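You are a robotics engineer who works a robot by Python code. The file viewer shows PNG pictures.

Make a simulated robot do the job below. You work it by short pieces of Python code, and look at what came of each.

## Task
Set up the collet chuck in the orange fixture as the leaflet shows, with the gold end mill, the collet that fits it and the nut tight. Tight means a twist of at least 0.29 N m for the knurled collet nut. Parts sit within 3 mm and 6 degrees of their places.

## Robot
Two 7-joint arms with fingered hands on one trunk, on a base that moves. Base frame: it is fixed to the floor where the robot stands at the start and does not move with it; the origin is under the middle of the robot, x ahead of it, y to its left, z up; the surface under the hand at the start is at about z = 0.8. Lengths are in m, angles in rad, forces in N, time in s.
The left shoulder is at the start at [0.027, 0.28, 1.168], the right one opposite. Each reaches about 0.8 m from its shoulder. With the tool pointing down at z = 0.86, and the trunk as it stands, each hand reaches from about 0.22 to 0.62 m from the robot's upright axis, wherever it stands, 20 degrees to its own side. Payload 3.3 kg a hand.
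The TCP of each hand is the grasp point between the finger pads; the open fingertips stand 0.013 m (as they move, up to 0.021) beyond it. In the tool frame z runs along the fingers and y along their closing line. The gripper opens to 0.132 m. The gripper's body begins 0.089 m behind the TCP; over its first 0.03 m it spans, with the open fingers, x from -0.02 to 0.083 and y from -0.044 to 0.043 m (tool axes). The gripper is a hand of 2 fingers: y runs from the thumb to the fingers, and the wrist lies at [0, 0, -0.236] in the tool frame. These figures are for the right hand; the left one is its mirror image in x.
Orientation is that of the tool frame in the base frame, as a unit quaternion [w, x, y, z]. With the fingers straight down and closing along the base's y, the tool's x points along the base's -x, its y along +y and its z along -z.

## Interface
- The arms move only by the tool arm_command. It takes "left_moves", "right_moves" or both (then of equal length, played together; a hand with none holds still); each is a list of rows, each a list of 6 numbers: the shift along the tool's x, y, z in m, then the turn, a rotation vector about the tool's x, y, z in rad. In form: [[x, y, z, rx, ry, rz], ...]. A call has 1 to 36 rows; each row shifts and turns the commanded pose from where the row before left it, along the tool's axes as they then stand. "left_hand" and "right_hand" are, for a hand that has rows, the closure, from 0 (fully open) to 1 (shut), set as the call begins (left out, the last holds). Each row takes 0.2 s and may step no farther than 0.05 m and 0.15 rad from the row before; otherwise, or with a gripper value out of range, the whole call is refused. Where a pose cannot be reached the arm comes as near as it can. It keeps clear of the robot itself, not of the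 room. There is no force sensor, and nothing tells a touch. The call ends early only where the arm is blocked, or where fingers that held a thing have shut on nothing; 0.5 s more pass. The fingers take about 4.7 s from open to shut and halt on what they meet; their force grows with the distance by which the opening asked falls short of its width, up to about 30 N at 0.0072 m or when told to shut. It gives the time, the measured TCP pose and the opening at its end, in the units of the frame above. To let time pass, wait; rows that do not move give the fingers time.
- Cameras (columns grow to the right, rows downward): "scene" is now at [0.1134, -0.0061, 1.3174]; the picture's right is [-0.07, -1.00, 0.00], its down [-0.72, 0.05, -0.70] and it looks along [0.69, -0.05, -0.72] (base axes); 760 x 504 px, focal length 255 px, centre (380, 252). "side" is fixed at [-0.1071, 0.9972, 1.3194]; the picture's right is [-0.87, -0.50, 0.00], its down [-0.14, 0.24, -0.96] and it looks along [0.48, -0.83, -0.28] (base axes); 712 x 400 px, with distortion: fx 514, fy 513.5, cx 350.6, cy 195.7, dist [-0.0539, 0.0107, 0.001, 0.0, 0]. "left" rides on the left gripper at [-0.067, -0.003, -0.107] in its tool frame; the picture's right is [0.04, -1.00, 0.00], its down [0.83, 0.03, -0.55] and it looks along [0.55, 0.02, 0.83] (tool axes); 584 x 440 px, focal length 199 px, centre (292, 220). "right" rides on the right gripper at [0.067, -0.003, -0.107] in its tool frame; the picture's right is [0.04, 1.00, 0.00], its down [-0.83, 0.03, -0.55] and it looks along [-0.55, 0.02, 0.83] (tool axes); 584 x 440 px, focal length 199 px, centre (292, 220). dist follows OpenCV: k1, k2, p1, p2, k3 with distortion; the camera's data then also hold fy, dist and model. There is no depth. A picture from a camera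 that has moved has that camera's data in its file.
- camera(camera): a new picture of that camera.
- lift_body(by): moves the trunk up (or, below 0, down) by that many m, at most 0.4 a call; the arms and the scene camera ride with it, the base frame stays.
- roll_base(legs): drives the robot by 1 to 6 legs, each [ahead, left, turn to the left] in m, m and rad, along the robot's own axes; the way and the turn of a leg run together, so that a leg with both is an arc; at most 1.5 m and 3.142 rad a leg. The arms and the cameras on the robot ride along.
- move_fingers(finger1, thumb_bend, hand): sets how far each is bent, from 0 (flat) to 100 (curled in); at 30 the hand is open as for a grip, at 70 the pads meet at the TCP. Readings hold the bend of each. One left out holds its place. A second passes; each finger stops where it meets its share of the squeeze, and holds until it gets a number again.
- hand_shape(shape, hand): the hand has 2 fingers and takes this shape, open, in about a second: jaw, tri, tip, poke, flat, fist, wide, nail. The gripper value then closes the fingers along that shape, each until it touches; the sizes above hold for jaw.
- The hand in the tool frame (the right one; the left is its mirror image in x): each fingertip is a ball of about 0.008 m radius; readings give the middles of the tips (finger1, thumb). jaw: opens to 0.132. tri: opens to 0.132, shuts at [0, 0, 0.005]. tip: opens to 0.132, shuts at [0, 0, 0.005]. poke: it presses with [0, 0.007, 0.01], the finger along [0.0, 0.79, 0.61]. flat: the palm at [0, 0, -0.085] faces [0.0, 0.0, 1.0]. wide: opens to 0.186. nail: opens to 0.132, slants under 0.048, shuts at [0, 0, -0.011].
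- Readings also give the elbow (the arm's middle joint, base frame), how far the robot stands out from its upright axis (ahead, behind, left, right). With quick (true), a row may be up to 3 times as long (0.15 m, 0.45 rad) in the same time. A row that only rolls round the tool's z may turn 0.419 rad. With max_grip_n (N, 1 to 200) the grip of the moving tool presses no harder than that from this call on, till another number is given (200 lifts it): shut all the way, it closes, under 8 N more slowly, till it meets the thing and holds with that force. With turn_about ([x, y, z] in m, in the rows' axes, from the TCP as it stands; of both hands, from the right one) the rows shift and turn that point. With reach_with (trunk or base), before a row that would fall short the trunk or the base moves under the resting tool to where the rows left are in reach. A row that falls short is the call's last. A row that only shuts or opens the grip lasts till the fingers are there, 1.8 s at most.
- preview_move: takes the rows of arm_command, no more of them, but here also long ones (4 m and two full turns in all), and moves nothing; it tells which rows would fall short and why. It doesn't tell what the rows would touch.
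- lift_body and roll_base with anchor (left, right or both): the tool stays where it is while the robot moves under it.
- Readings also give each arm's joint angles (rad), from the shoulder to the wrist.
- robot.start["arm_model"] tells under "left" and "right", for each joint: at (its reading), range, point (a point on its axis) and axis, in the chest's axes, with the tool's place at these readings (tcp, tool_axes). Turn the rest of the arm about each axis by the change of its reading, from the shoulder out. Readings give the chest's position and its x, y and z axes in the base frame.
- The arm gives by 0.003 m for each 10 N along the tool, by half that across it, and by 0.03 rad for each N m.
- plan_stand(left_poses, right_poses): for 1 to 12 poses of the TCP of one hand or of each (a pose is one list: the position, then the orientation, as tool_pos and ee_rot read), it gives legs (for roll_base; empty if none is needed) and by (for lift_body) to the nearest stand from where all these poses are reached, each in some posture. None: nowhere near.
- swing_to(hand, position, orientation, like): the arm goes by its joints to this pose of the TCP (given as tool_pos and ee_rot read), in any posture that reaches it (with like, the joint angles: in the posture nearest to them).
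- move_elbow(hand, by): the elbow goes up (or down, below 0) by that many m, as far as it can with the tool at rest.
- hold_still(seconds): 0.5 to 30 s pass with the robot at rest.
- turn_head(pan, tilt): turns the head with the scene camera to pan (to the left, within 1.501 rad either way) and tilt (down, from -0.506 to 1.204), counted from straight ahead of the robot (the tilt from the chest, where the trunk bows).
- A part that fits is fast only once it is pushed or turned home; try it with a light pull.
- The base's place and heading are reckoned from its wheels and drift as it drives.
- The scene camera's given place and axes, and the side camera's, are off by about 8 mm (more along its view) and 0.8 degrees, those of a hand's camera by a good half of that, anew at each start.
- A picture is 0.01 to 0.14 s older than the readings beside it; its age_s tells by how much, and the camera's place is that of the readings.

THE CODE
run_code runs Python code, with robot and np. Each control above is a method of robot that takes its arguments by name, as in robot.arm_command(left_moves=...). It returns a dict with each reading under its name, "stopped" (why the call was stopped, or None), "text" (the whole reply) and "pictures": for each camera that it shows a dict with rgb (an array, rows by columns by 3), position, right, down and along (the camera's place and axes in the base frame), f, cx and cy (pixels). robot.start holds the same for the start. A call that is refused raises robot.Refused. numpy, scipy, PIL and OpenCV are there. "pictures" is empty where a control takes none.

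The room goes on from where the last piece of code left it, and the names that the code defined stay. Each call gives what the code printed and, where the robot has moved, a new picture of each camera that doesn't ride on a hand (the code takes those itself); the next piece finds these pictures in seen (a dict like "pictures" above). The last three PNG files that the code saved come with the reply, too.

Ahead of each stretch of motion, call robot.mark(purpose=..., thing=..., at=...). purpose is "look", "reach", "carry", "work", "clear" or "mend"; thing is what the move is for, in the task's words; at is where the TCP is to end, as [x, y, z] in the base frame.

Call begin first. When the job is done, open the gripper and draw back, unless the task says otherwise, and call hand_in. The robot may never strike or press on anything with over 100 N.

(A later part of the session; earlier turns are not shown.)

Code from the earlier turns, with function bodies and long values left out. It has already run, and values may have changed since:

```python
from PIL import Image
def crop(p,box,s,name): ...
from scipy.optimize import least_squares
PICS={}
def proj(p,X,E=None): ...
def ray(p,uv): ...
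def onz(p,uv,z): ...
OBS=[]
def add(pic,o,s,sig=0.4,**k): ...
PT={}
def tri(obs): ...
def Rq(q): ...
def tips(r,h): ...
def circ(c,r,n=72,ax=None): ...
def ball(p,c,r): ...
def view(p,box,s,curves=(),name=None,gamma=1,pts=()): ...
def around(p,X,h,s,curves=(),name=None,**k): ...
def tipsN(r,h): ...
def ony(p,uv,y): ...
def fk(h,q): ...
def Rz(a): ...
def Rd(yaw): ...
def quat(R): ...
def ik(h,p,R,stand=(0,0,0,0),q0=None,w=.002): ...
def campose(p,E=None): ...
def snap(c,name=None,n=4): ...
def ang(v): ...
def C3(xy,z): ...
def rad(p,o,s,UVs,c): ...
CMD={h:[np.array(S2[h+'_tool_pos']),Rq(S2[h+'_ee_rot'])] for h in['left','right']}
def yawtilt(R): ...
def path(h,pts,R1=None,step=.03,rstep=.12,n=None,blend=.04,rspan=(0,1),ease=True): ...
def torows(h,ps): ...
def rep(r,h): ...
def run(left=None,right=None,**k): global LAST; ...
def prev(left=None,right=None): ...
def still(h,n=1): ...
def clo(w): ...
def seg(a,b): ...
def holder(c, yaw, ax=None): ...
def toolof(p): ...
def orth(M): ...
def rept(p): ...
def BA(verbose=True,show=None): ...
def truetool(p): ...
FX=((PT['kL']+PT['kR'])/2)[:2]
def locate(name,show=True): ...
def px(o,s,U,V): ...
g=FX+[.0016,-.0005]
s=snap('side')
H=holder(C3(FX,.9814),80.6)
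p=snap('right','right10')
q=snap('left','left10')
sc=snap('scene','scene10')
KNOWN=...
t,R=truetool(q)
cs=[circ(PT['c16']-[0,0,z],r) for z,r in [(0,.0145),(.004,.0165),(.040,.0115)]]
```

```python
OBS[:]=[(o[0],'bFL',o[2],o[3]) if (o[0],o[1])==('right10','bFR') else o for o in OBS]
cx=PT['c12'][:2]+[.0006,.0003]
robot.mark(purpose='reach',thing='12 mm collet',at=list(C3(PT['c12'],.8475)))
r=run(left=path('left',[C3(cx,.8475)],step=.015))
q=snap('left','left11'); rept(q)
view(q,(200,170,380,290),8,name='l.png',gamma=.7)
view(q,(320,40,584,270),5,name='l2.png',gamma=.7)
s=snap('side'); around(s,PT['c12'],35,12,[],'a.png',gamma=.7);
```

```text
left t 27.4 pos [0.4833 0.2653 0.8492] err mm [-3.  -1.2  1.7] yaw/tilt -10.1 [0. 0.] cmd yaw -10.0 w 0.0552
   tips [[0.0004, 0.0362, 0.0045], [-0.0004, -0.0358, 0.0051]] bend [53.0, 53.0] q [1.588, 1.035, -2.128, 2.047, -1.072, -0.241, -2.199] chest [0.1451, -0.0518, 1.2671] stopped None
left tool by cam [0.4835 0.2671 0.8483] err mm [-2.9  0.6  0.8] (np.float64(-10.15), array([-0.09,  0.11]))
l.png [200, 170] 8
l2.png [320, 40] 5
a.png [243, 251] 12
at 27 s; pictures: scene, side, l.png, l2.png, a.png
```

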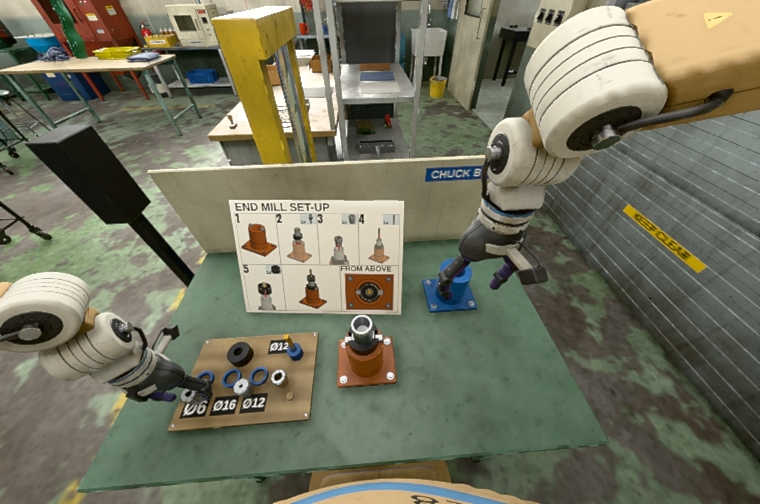

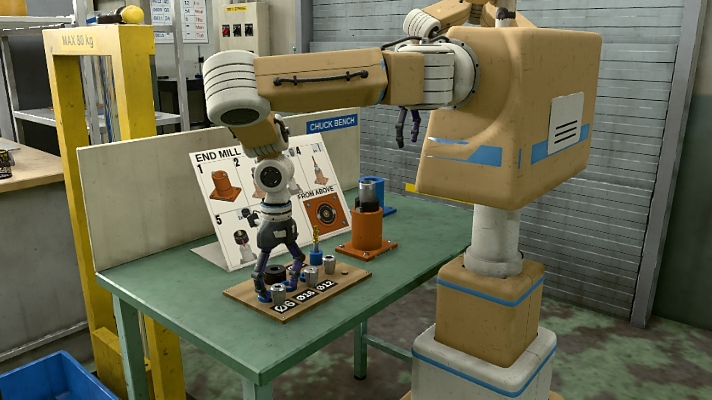

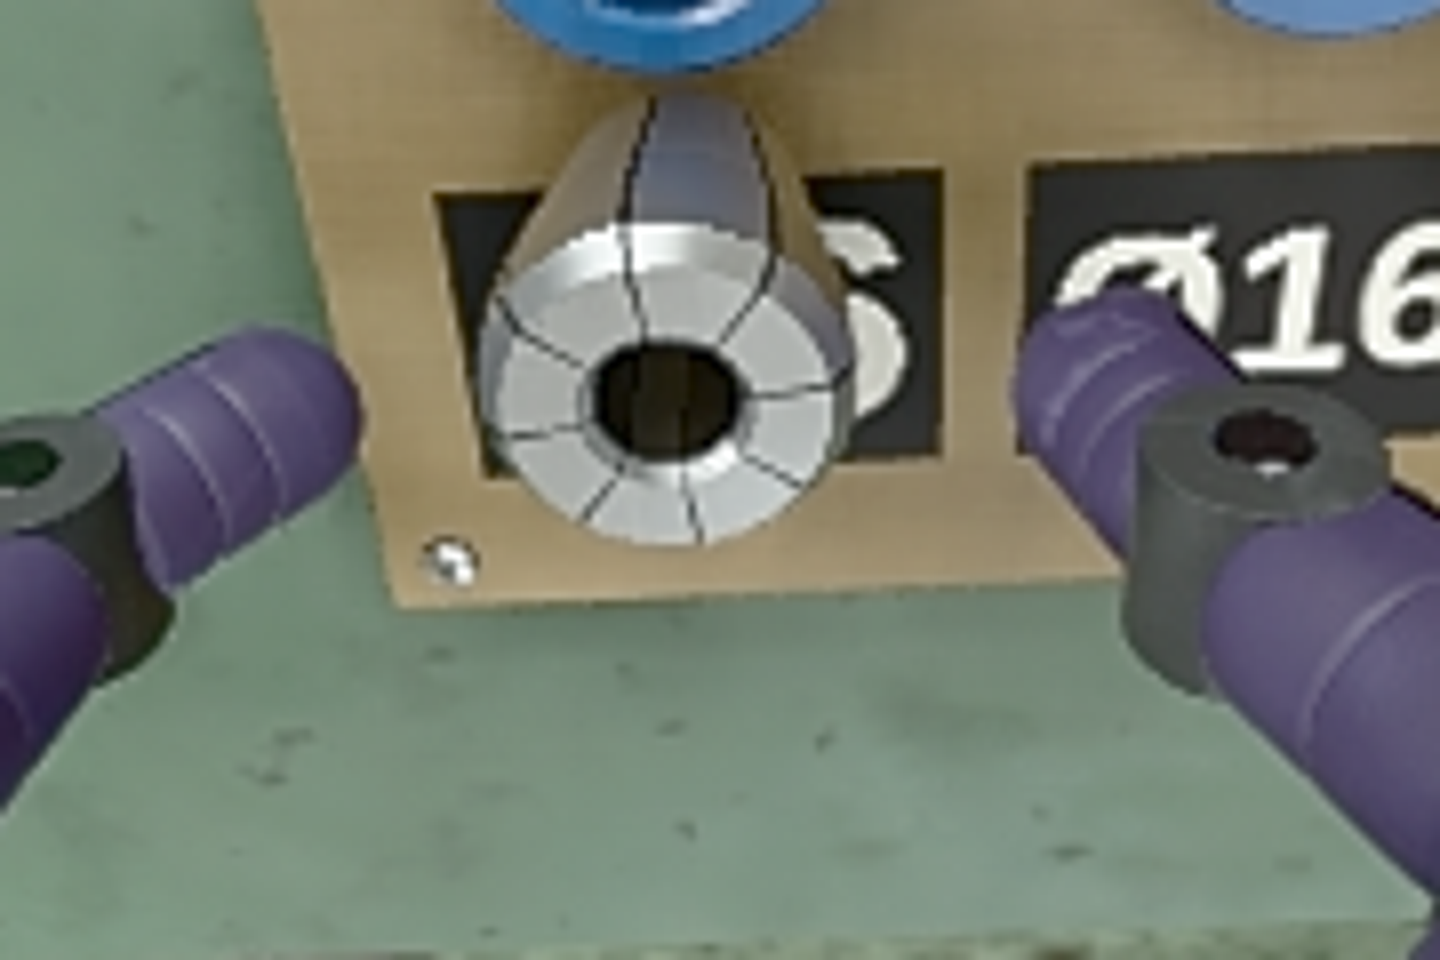

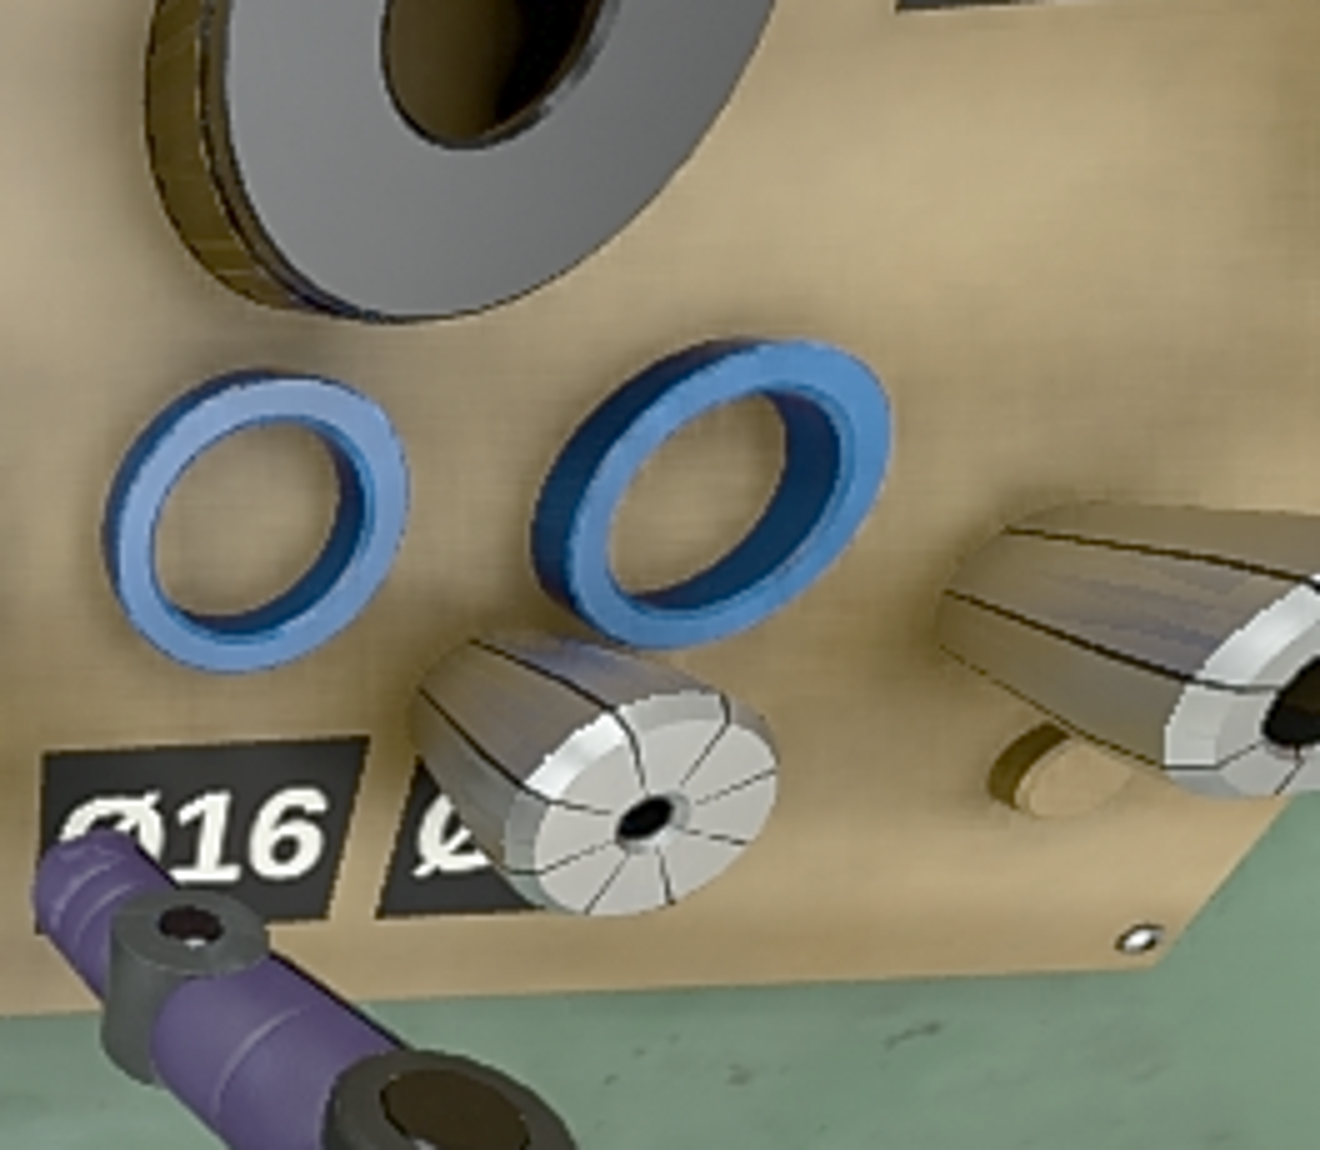

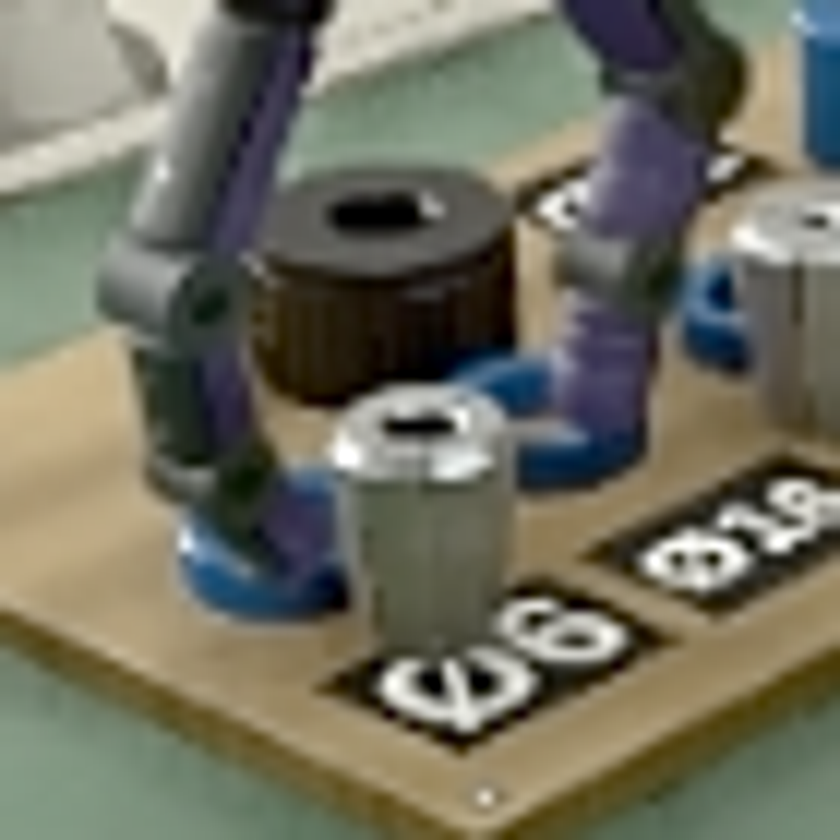

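```python
add('left11',(200,170),8,c12=(664,412),bNL=(450,562))
add('left11',(320,40),5,c6=(651,819),bNR=(1139,939))
BA(show=['c12','mill','nut','ntop'])
t,R=truetool(q); print(t,R.T@(PT['c12']-t))
```

```text
scene [ 0.0052 -0.0051  0.0062 -0.0083 -0.0102  0.0041] [0.0014 0.0014 0.0011 0.0026 0.0022 0.0018]
side [-0.0012  0.0024 -0.0055 -0.0041 -0.0006 -0.0044] [0.0028 0.0026 0.0032 0.0021 0.0023 0.0026]
left [ 0.0049 -0.0053 -0.0041  0.0071 -0.0056  0.0015] [0.0004 0.0005 0.0006 0.0024 0.002  0.0018]
right [-0.0017 -0.0007 -0.0024 -0.0064 -0.0025  0.0018] [0.0004 0.0004 0.0006 0.0019 0.0016 0.0016]
G [-0.0005  0.0004  0.0002] [0.001  0.0011 0.0013]
p_left0 [-0.4  0.1  0.4]; p_left10 [ 0.1 -1.  -0.5]; p_left11 [-0.3 -0.9  0.2]; p_left2 [ 0.2 -0.2 -0.1]; p_right0 [-0.1  0.  -0.2]; p_right10 [0.7 0.1 0.3]; p_right2 [ 0.5  0.7 -0.2]; p_right3 [0.6 1.  0.1]; p_right4 [-1.1 -0.9  0.3]; p_right5 [-0.1  0.1 -0.1]; p_right6 [ 1.4 -0.9  0. ]; p_right7 [-0.6  1.1 -0.1]; p_right8 [-0.4  0.2  0.1]; p_right9 [-0.8  0.4 -0.3]; p_scene0 [ 0.5 -0.3  0.1]; p_scene2 [-0.3  0.  -0.1]; p_scene9 [ 0.2 -0.1  0. ]; 
c12 [0.4858 0.2665 0.8482] [0.0008 0.0007 0.0008]
mill [0.5332 0.0598 0.9039] [0.0006 0.0006 0.0008]
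nut [0.5593 0.1853 0.8376] [0.0007 0.0006 0.0008]
ntop [ 0.4825 -0.0981  0.9813] [0.0006 0.0006 0.0008]
res scene0 kL [ 0.2498 -0.6778]
known Tleft [-0.9098 -1.074 ]
known Tleft [-0.4296  0.2316]
known Tright [ 1.0065 -0.4634]
known Tright [-0.606   0.0106]
known Tright [-0.4749 -0.1217]
known Tright [0.2398 0.3884]
known Tleft [ 0.0747 -0.2382]
known Tleft [0.0756 0.2712]
[0.4831 0.2661 0.8485] [-0.0025  0.0008  0.0003]
at 27 s; pictures: none, as the robot has not moved
```

```python
def shift(h,d): return CMD[h][0]+CMD[h][1]@np.array(d)
r=run(left=path('left',[shift('left',[-.0023,.0011,.0008])],n=1)*2,left_hand=clo(.040))
q=snap('left','left12'); rept(q)
T=dict(PICS['Tleft']); T['rgb']=q['rgb']
def collet(c,sg=-1): return [circ(np.array(c)+[0,0,sg*z],r) for z,r in [(0,.0135),(0,.0076),(.003,.0155),(.040,.0113)]]
view(T,(220,170,350,260),10,collet([0,-.0005,-.0006],1),name='l.png',gamma=.7);
```

```text
left t 28.3 pos [0.4872 0.2672 0.8482] err mm [-1.6  0.1  1.5] yaw/tilt -10.1 [0. 0.] cmd yaw -10.0 w 0.0387
   tips [[-0.0003, 0.0254, 0.0043], [-0.0002, -0.0273, 0.004]] bend [60.0, 58.0] q [1.588, 1.033, -2.126, 2.035, -1.066, -0.236, -2.21] chest [0.1451, -0.0519, 1.2671] stopped None
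left tool by cam [0.4871 0.2681 0.8485] err mm [-1.7  1.   1.8] (np.float64(-10.11), array([-0.06,  0.01]))
l.png [220, 170] 10
at 28 s; pictures: scene, side, l.png
```

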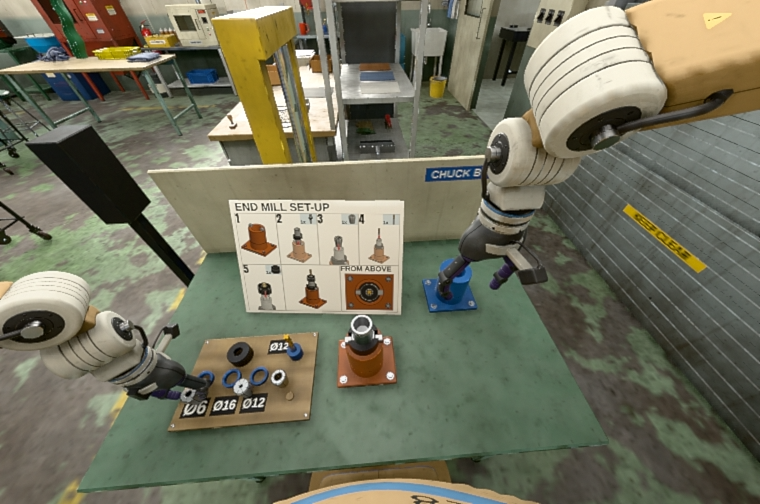

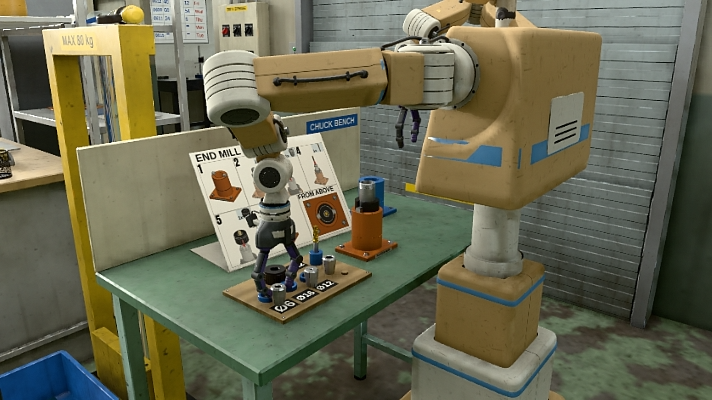

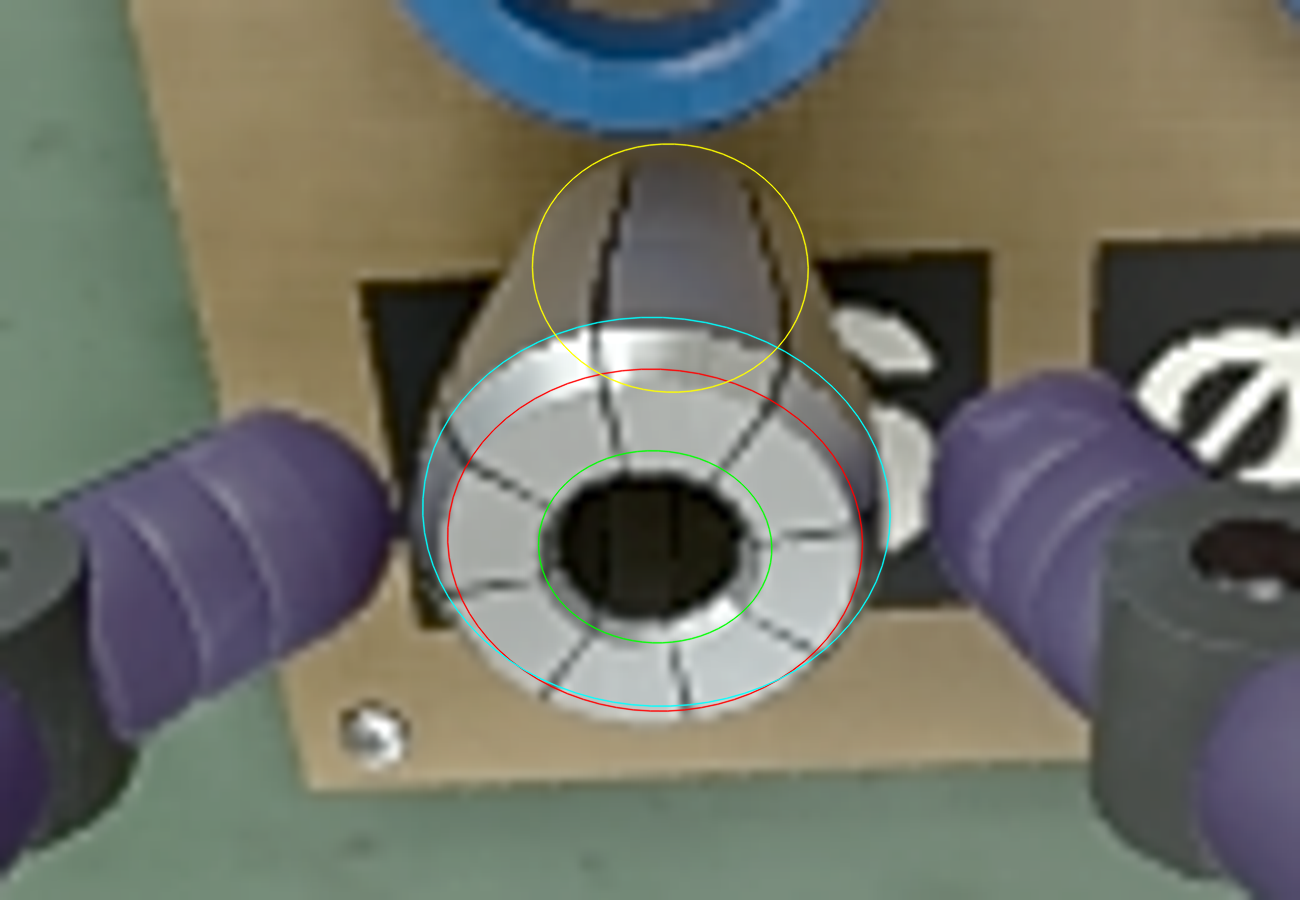

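```python
r=run(left=still('left',1),left_hand=1.0,max_grip_n=10)
def tview(q):
    T=dict(PICS['T'+q['cam']]); T['rgb']=q['rgb']; return T
q=snap('left','left13'); rept(q)
view(tview(q),(220,170,350,260),10,collet([0,-.0005,-.0006],1),name='l.png',gamma=.7);
```

```text
left t 29.5 pos [0.4872 0.2673 0.8479] err mm [-1.6  0.2  1.2] yaw/tilt -10.1 [0. 0.] cmd yaw -10.0 w 0.0293
   tips [[0.0002, 0.0212, 0.0043], [-0.0001, -0.0205, 0.0038]] bend [62.0, 62.0] q [1.587, 1.033, -2.128, 2.033, -1.066, -0.236, -2.21] chest [0.1452, -0.0518, 1.2671] stopped None
left tool by cam [0.4871 0.2682 0.8481] err mm [-1.7  1.1  1.4] (np.float64(-10.09), array([-0.05,  0.03]))
l.png [220, 170] 10
at 30 s; pictures: scene, side, l.png
```

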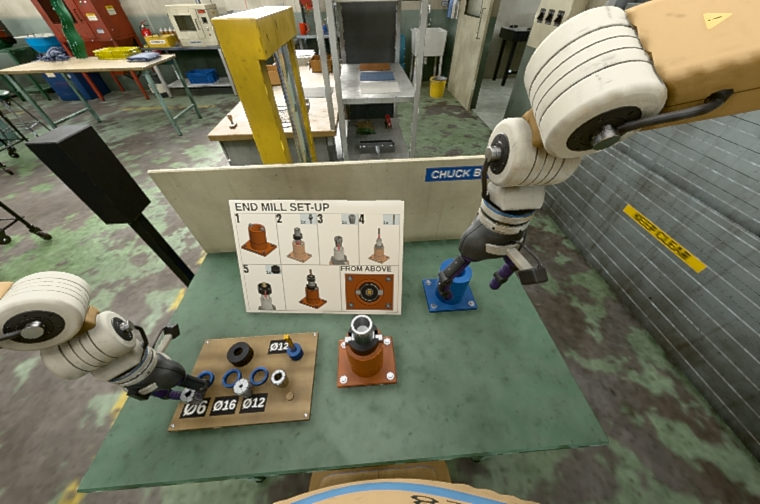

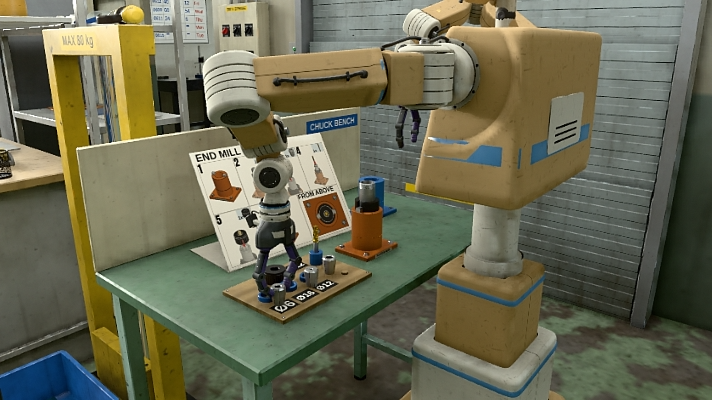

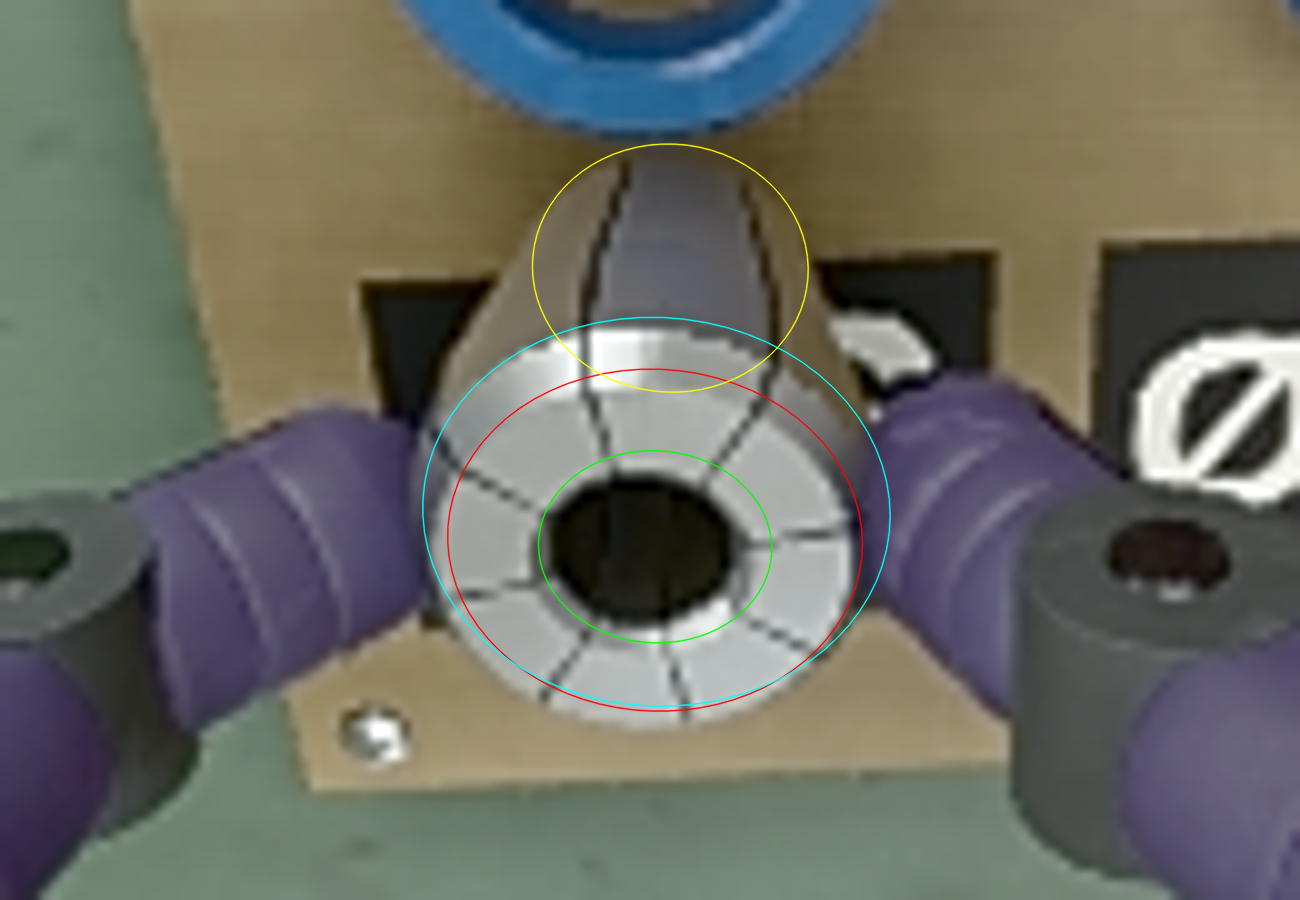

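```python
NX=np.array([.4821,-.0984])
robot.mark(purpose='carry',thing='12 mm collet into the chuck',at=list(C3(NX,.995)))
r=run(left=path('left',[C3(CMD['left'][0],.895)],step=.014))
q=snap('left','left14'); rept(q)
view(tview(q),(220,170,350,260),10,collet([0,-.0005,-.0006],1),name='l.png',gamma=.7);
prev(left=path('left',[C3(CMD['left'][0],1.0),C3(NX,1.065),C3(NX,1.028)],Rd(-10),blend=.05))
```

```text
left t 31.2 pos [0.4861 0.266  0.8958] err mm [-2.7 -1.1  0.8] yaw/tilt -10.1 [ 0.11 -0.01] cmd yaw -10.0 w 0.0289
   tips [[0.0002, 0.0212, 0.0043], [-0.0001, -0.0205, 0.0038]] bend [62.0, 62.0] q [1.721, 1.08, -2.072, 2.147, -1.213, -0.148, -2.128] chest [0.1452, -0.0518, 1.2671] stopped None
left tool by cam [0.4861 0.2673 0.8961] err mm [-2.7  0.2  1.1] (np.float64(-10.07), array([ 0.01, -0.08]))
l.png [220, 170] 10
every row is in reach
left fingertips at the last pose, as now bent (base frame): [[0.482, -0.077, 1.024], [0.475, -0.118, 1.024]]
at 31 s; pictures: scene, side, l.png
```

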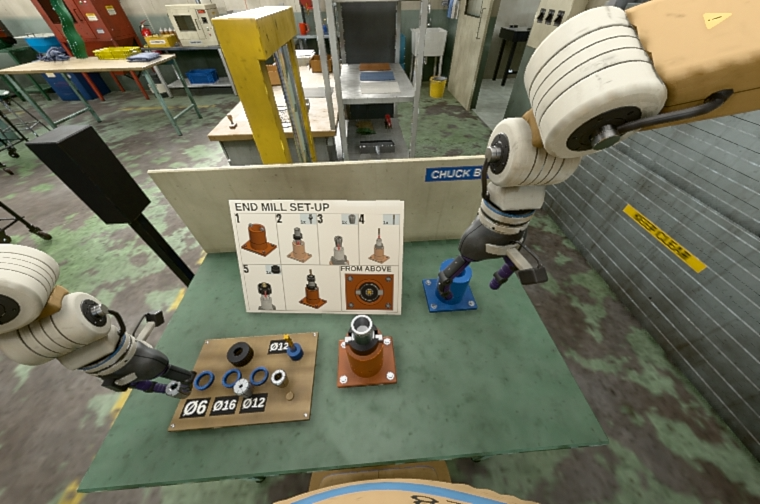

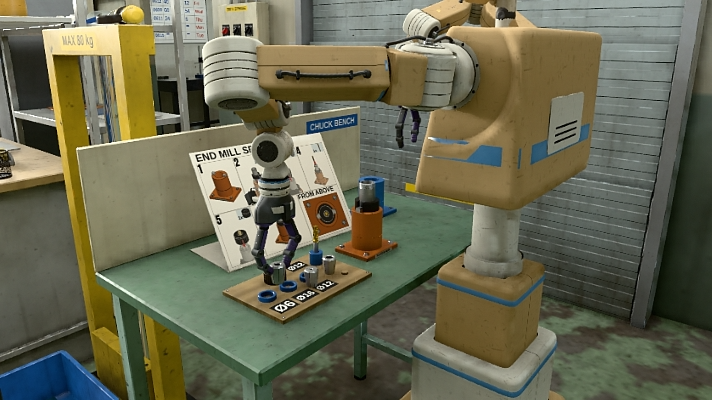

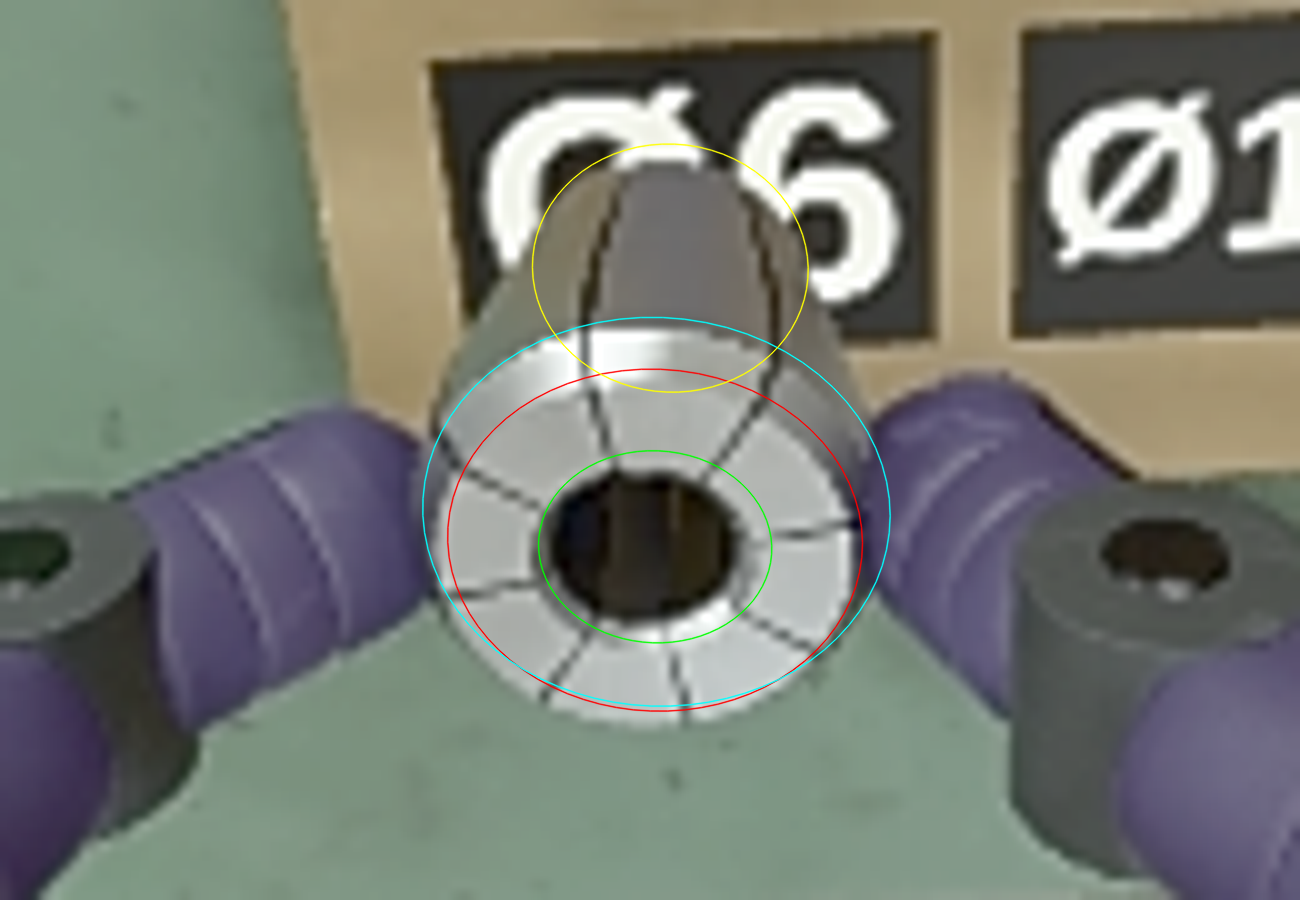

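```python
CMD['left'][0]+=np.array([-.0024,-.0004,.001])
r=run(left=path('left',[C3(CMD['left'][0]-[0,.02,0],1.0),C3(NX,1.062),C3(NX,1.027)],Rd(-10),blend=.05))
q=snap('left','left15'); rept(q); p=snap('right','right15'); s=snap('side'); sc=snap('scene','scene15')
view(q,(200,80,380,260),7,name='l.png',gamma=.7)
def three(z,cs=(),name='a.png',h=(30,30,60),gamma=.7):
    global s,sc,p
    s=snap('side'); sc=snap('scene'); p=snap('right')
    Image.fromarray(np.hstack([around(a,C3(NX,z),hh,300/hh,cs,gamma=gamma) for a,hh in zip((s,sc,p),h)])).save(name)
three(1.0,[seg(C3(NX,.9813),C3(NX,1.03))])
```

```text
left t 35.2 pos [ 0.4837 -0.1013  1.0292] err mm [ 1.6 -2.9  2.2] yaw/tilt -10.1 [0.01 0.11] cmd yaw -10.0 w 0.0289
   tips [[0.0002, 0.0212, 0.0043], [-0.0001, -0.0205, 0.0038]] bend [62.0, 62.0] q [2.046, -0.175, -1.911, 1.531, -1.166, 0.469, -1.428] chest [0.1468, -0.0533, 1.2681] stopped None
left tool by cam [ 0.4827 -0.1007  1.0268] err mm [ 0.6 -2.3 -0.2] (np.float64(-10.17), array([0.05, 0.23]))
l.png [200, 80] 7
side [337. 145.] 10.0
scene [330. 289.] 10.0
right [429. 148.] 5.0
at 35 s; pictures: scene, side, l.png, a.png
```

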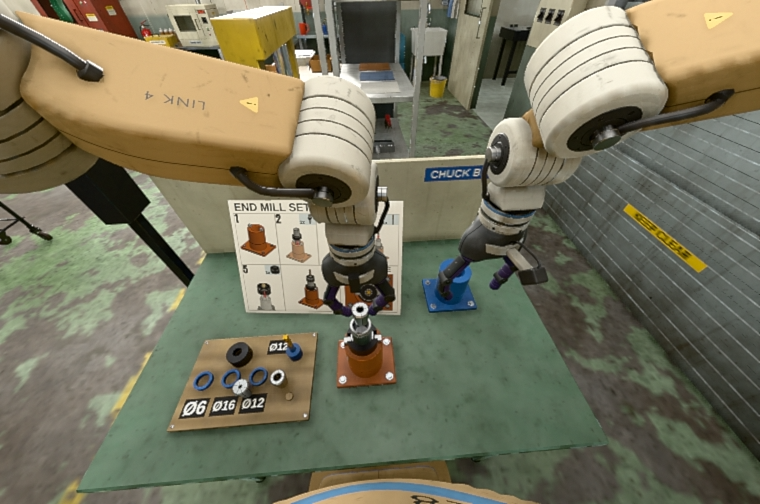

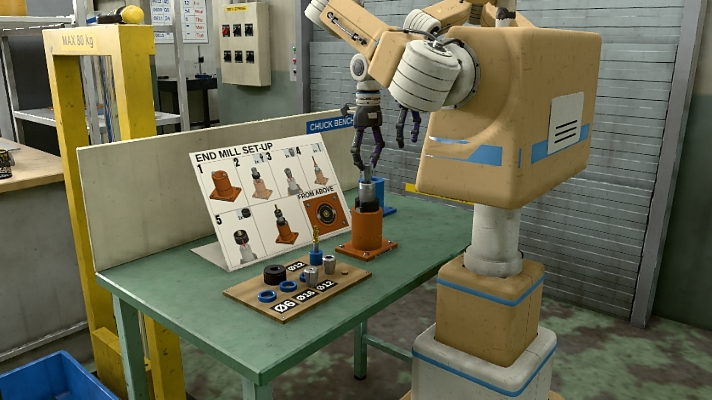

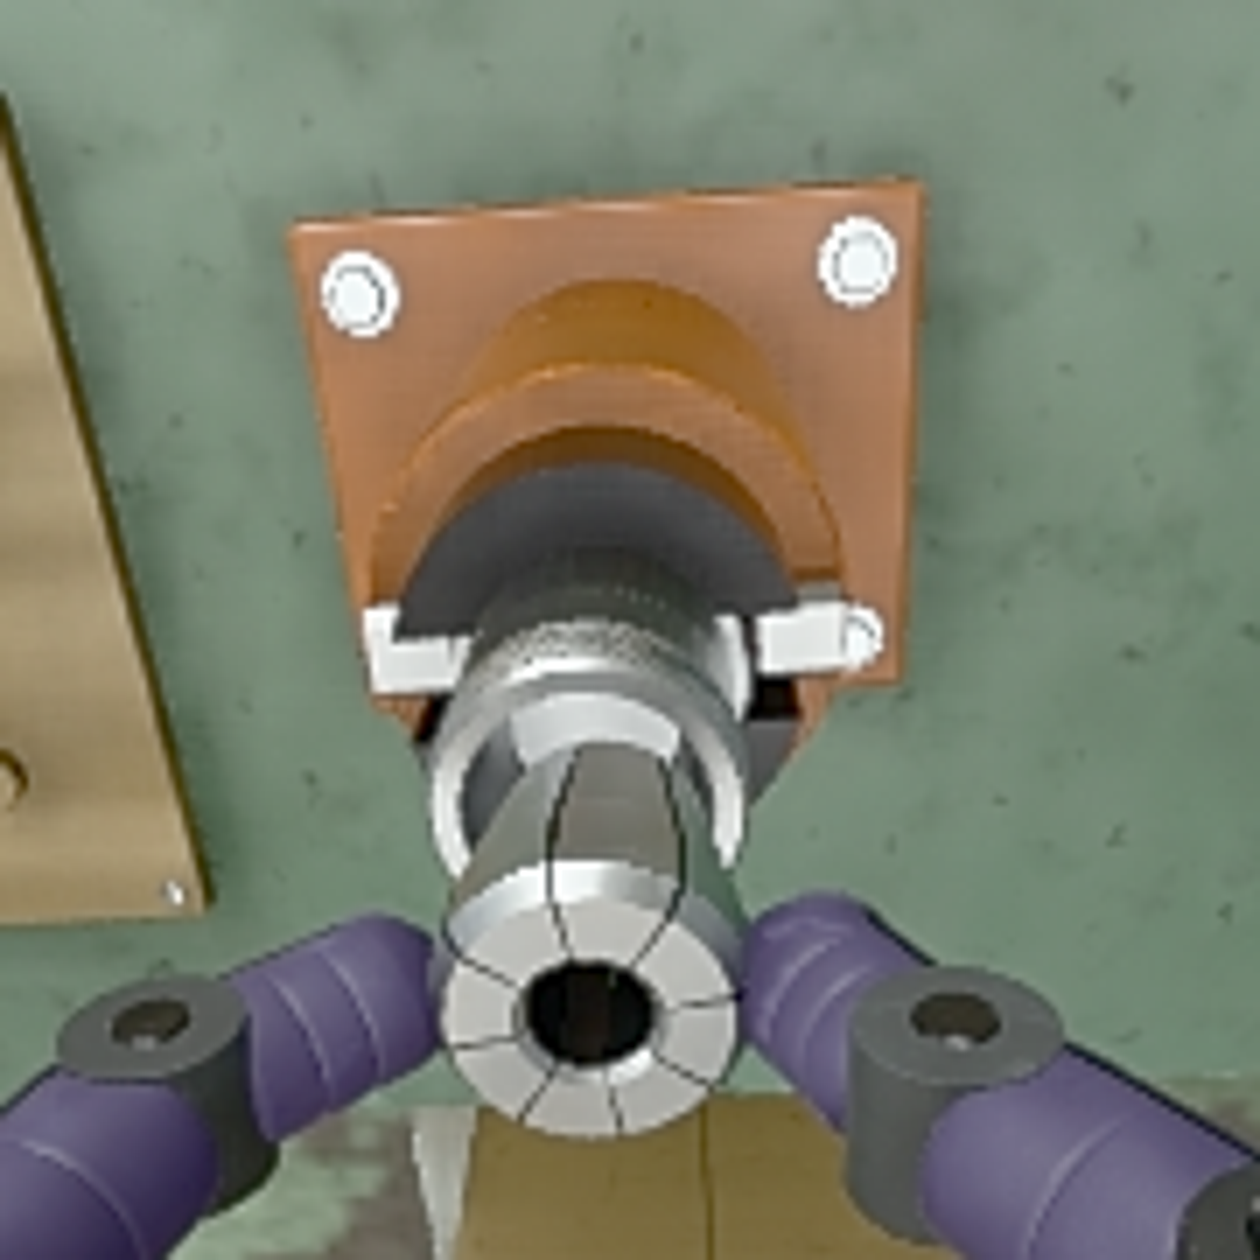

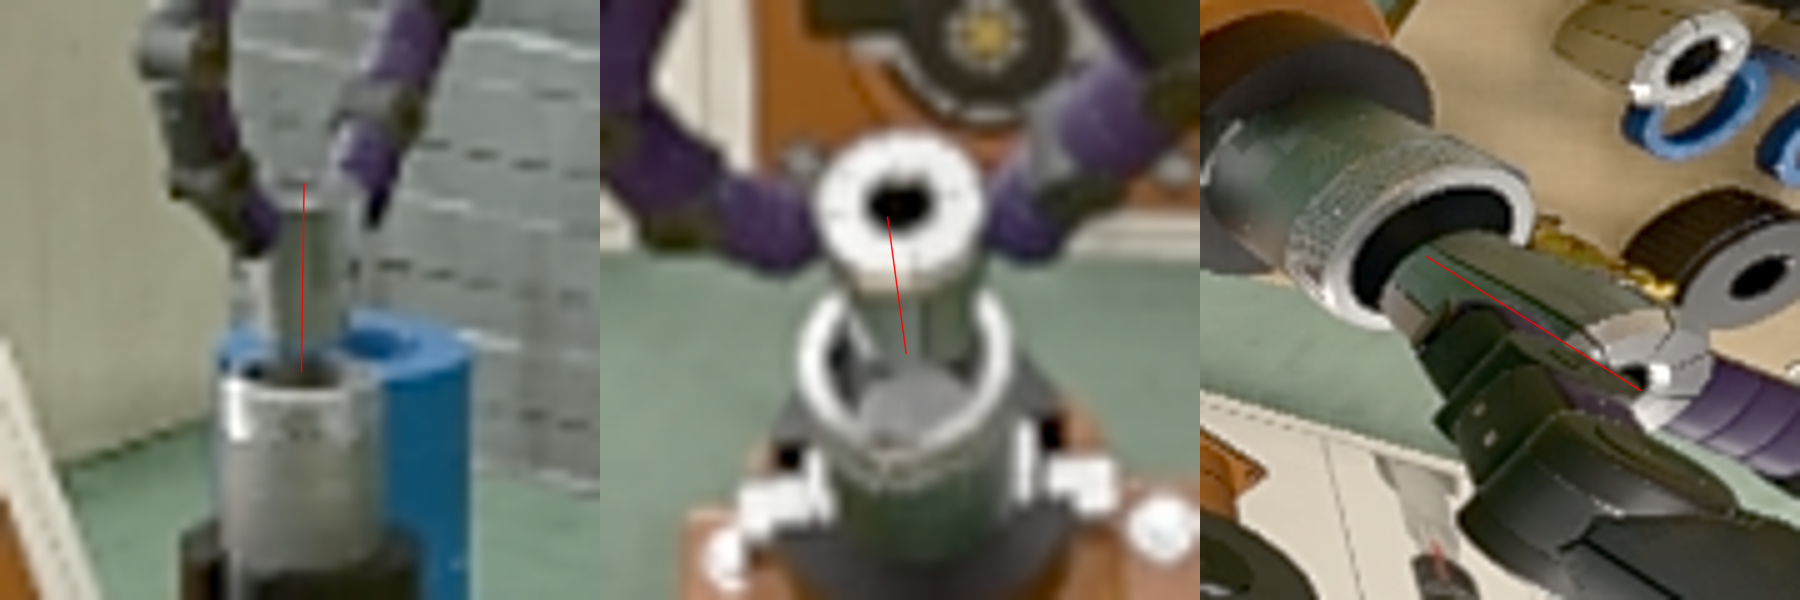

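```python
add('left15',(200,80),7,fFL=(360,294),fFR=(857,261),bNR=(173,891))
t,R=locate('left15')
def cfit(p,o,s,UVs,z,r=None):
    X=np.array([onz(p,px(o,s,U,V),z)[:2] for U,V in UVs])
    f=(lambda c:np.linalg.norm(X-c[:2],axis=1)-c[2]) if r is None else (lambda c:np.r_[np.linalg.norm(X-c[:2],axis=1)-r,c[2]-r])
    sol=least_squares(f,np.r_[X.mean(0),r or .015],x_scale=.001); print('fit',sol.x,(1000*sol.fun).round(1)); return sol.x[:2]
c=cfit(q,(200,80),7,[(460,805),(719,800),(590,693),(510,719),(680,735)],.9813)
c=cfit(q,(200,80),7,[(433,805),(747,800),(590,660),(450,877),(733,862)],.9813)
print(R.T@(C3(c,.9813)-t))
```

```text
left15 shift [ 0.7 -0.6  0.3] [ 0.0001 -0.0001  0.0003] res [-0.2 -0.6  0.7  0.2 -0.5  0.5]
 tool [ 0.4835 -0.1013  1.0271] (np.float64(-10.18), array([0.05, 0.23]))
fit [ 0.4812 -0.0984  0.0158] [-0.   0.2  0.3 -0.1 -0.4]
fit [ 0.4819 -0.0984  0.0193] [-0.4  0.1  0.1  0.4 -0.2]
[0.002  0.0024 0.0458]
at 35 s; pictures: none, as the robot has not moved
```

```python
g=shift('left',[.0011,.0023,0])[:2]
r=run(left=[(C3(g,z),Rd(-10)) for z in(1.024,1.017,1.009,1.002,.997,.994)])
q=snap('left','left16'); rept(q)
view(q,(200,80,380,260),7,name='l.png',gamma=.7)
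three(.99)
```

```text
left t 36.7 pos [ 0.4806 -0.0984  0.9941] err mm [-0.8 -2.5  0.1] yaw/tilt -10.1 [-0.09  0.24] cmd yaw -10.0 w 0.0293
   tips [[0.0002, 0.0212, 0.0043], [-0.0001, -0.0205, 0.0038]] bend [63.0, 62.0] q [1.97, -0.176, -1.946, 1.552, -1.133, 0.387, -1.407] chest [0.1468, -0.0532, 1.2681] stopped None
left tool by cam [ 0.4801 -0.0974  0.9934] err mm [-1.3 -1.4 -0.6] (np.float64(-10.13), array([-0.04,  0.21]))
l.png [200, 80] 7
side [337. 149.] 10.0
scene [330. 292.] 10.0
right [421. 143.] 5.0
at 37 s; pictures: scene, side, l.png, a.png
```

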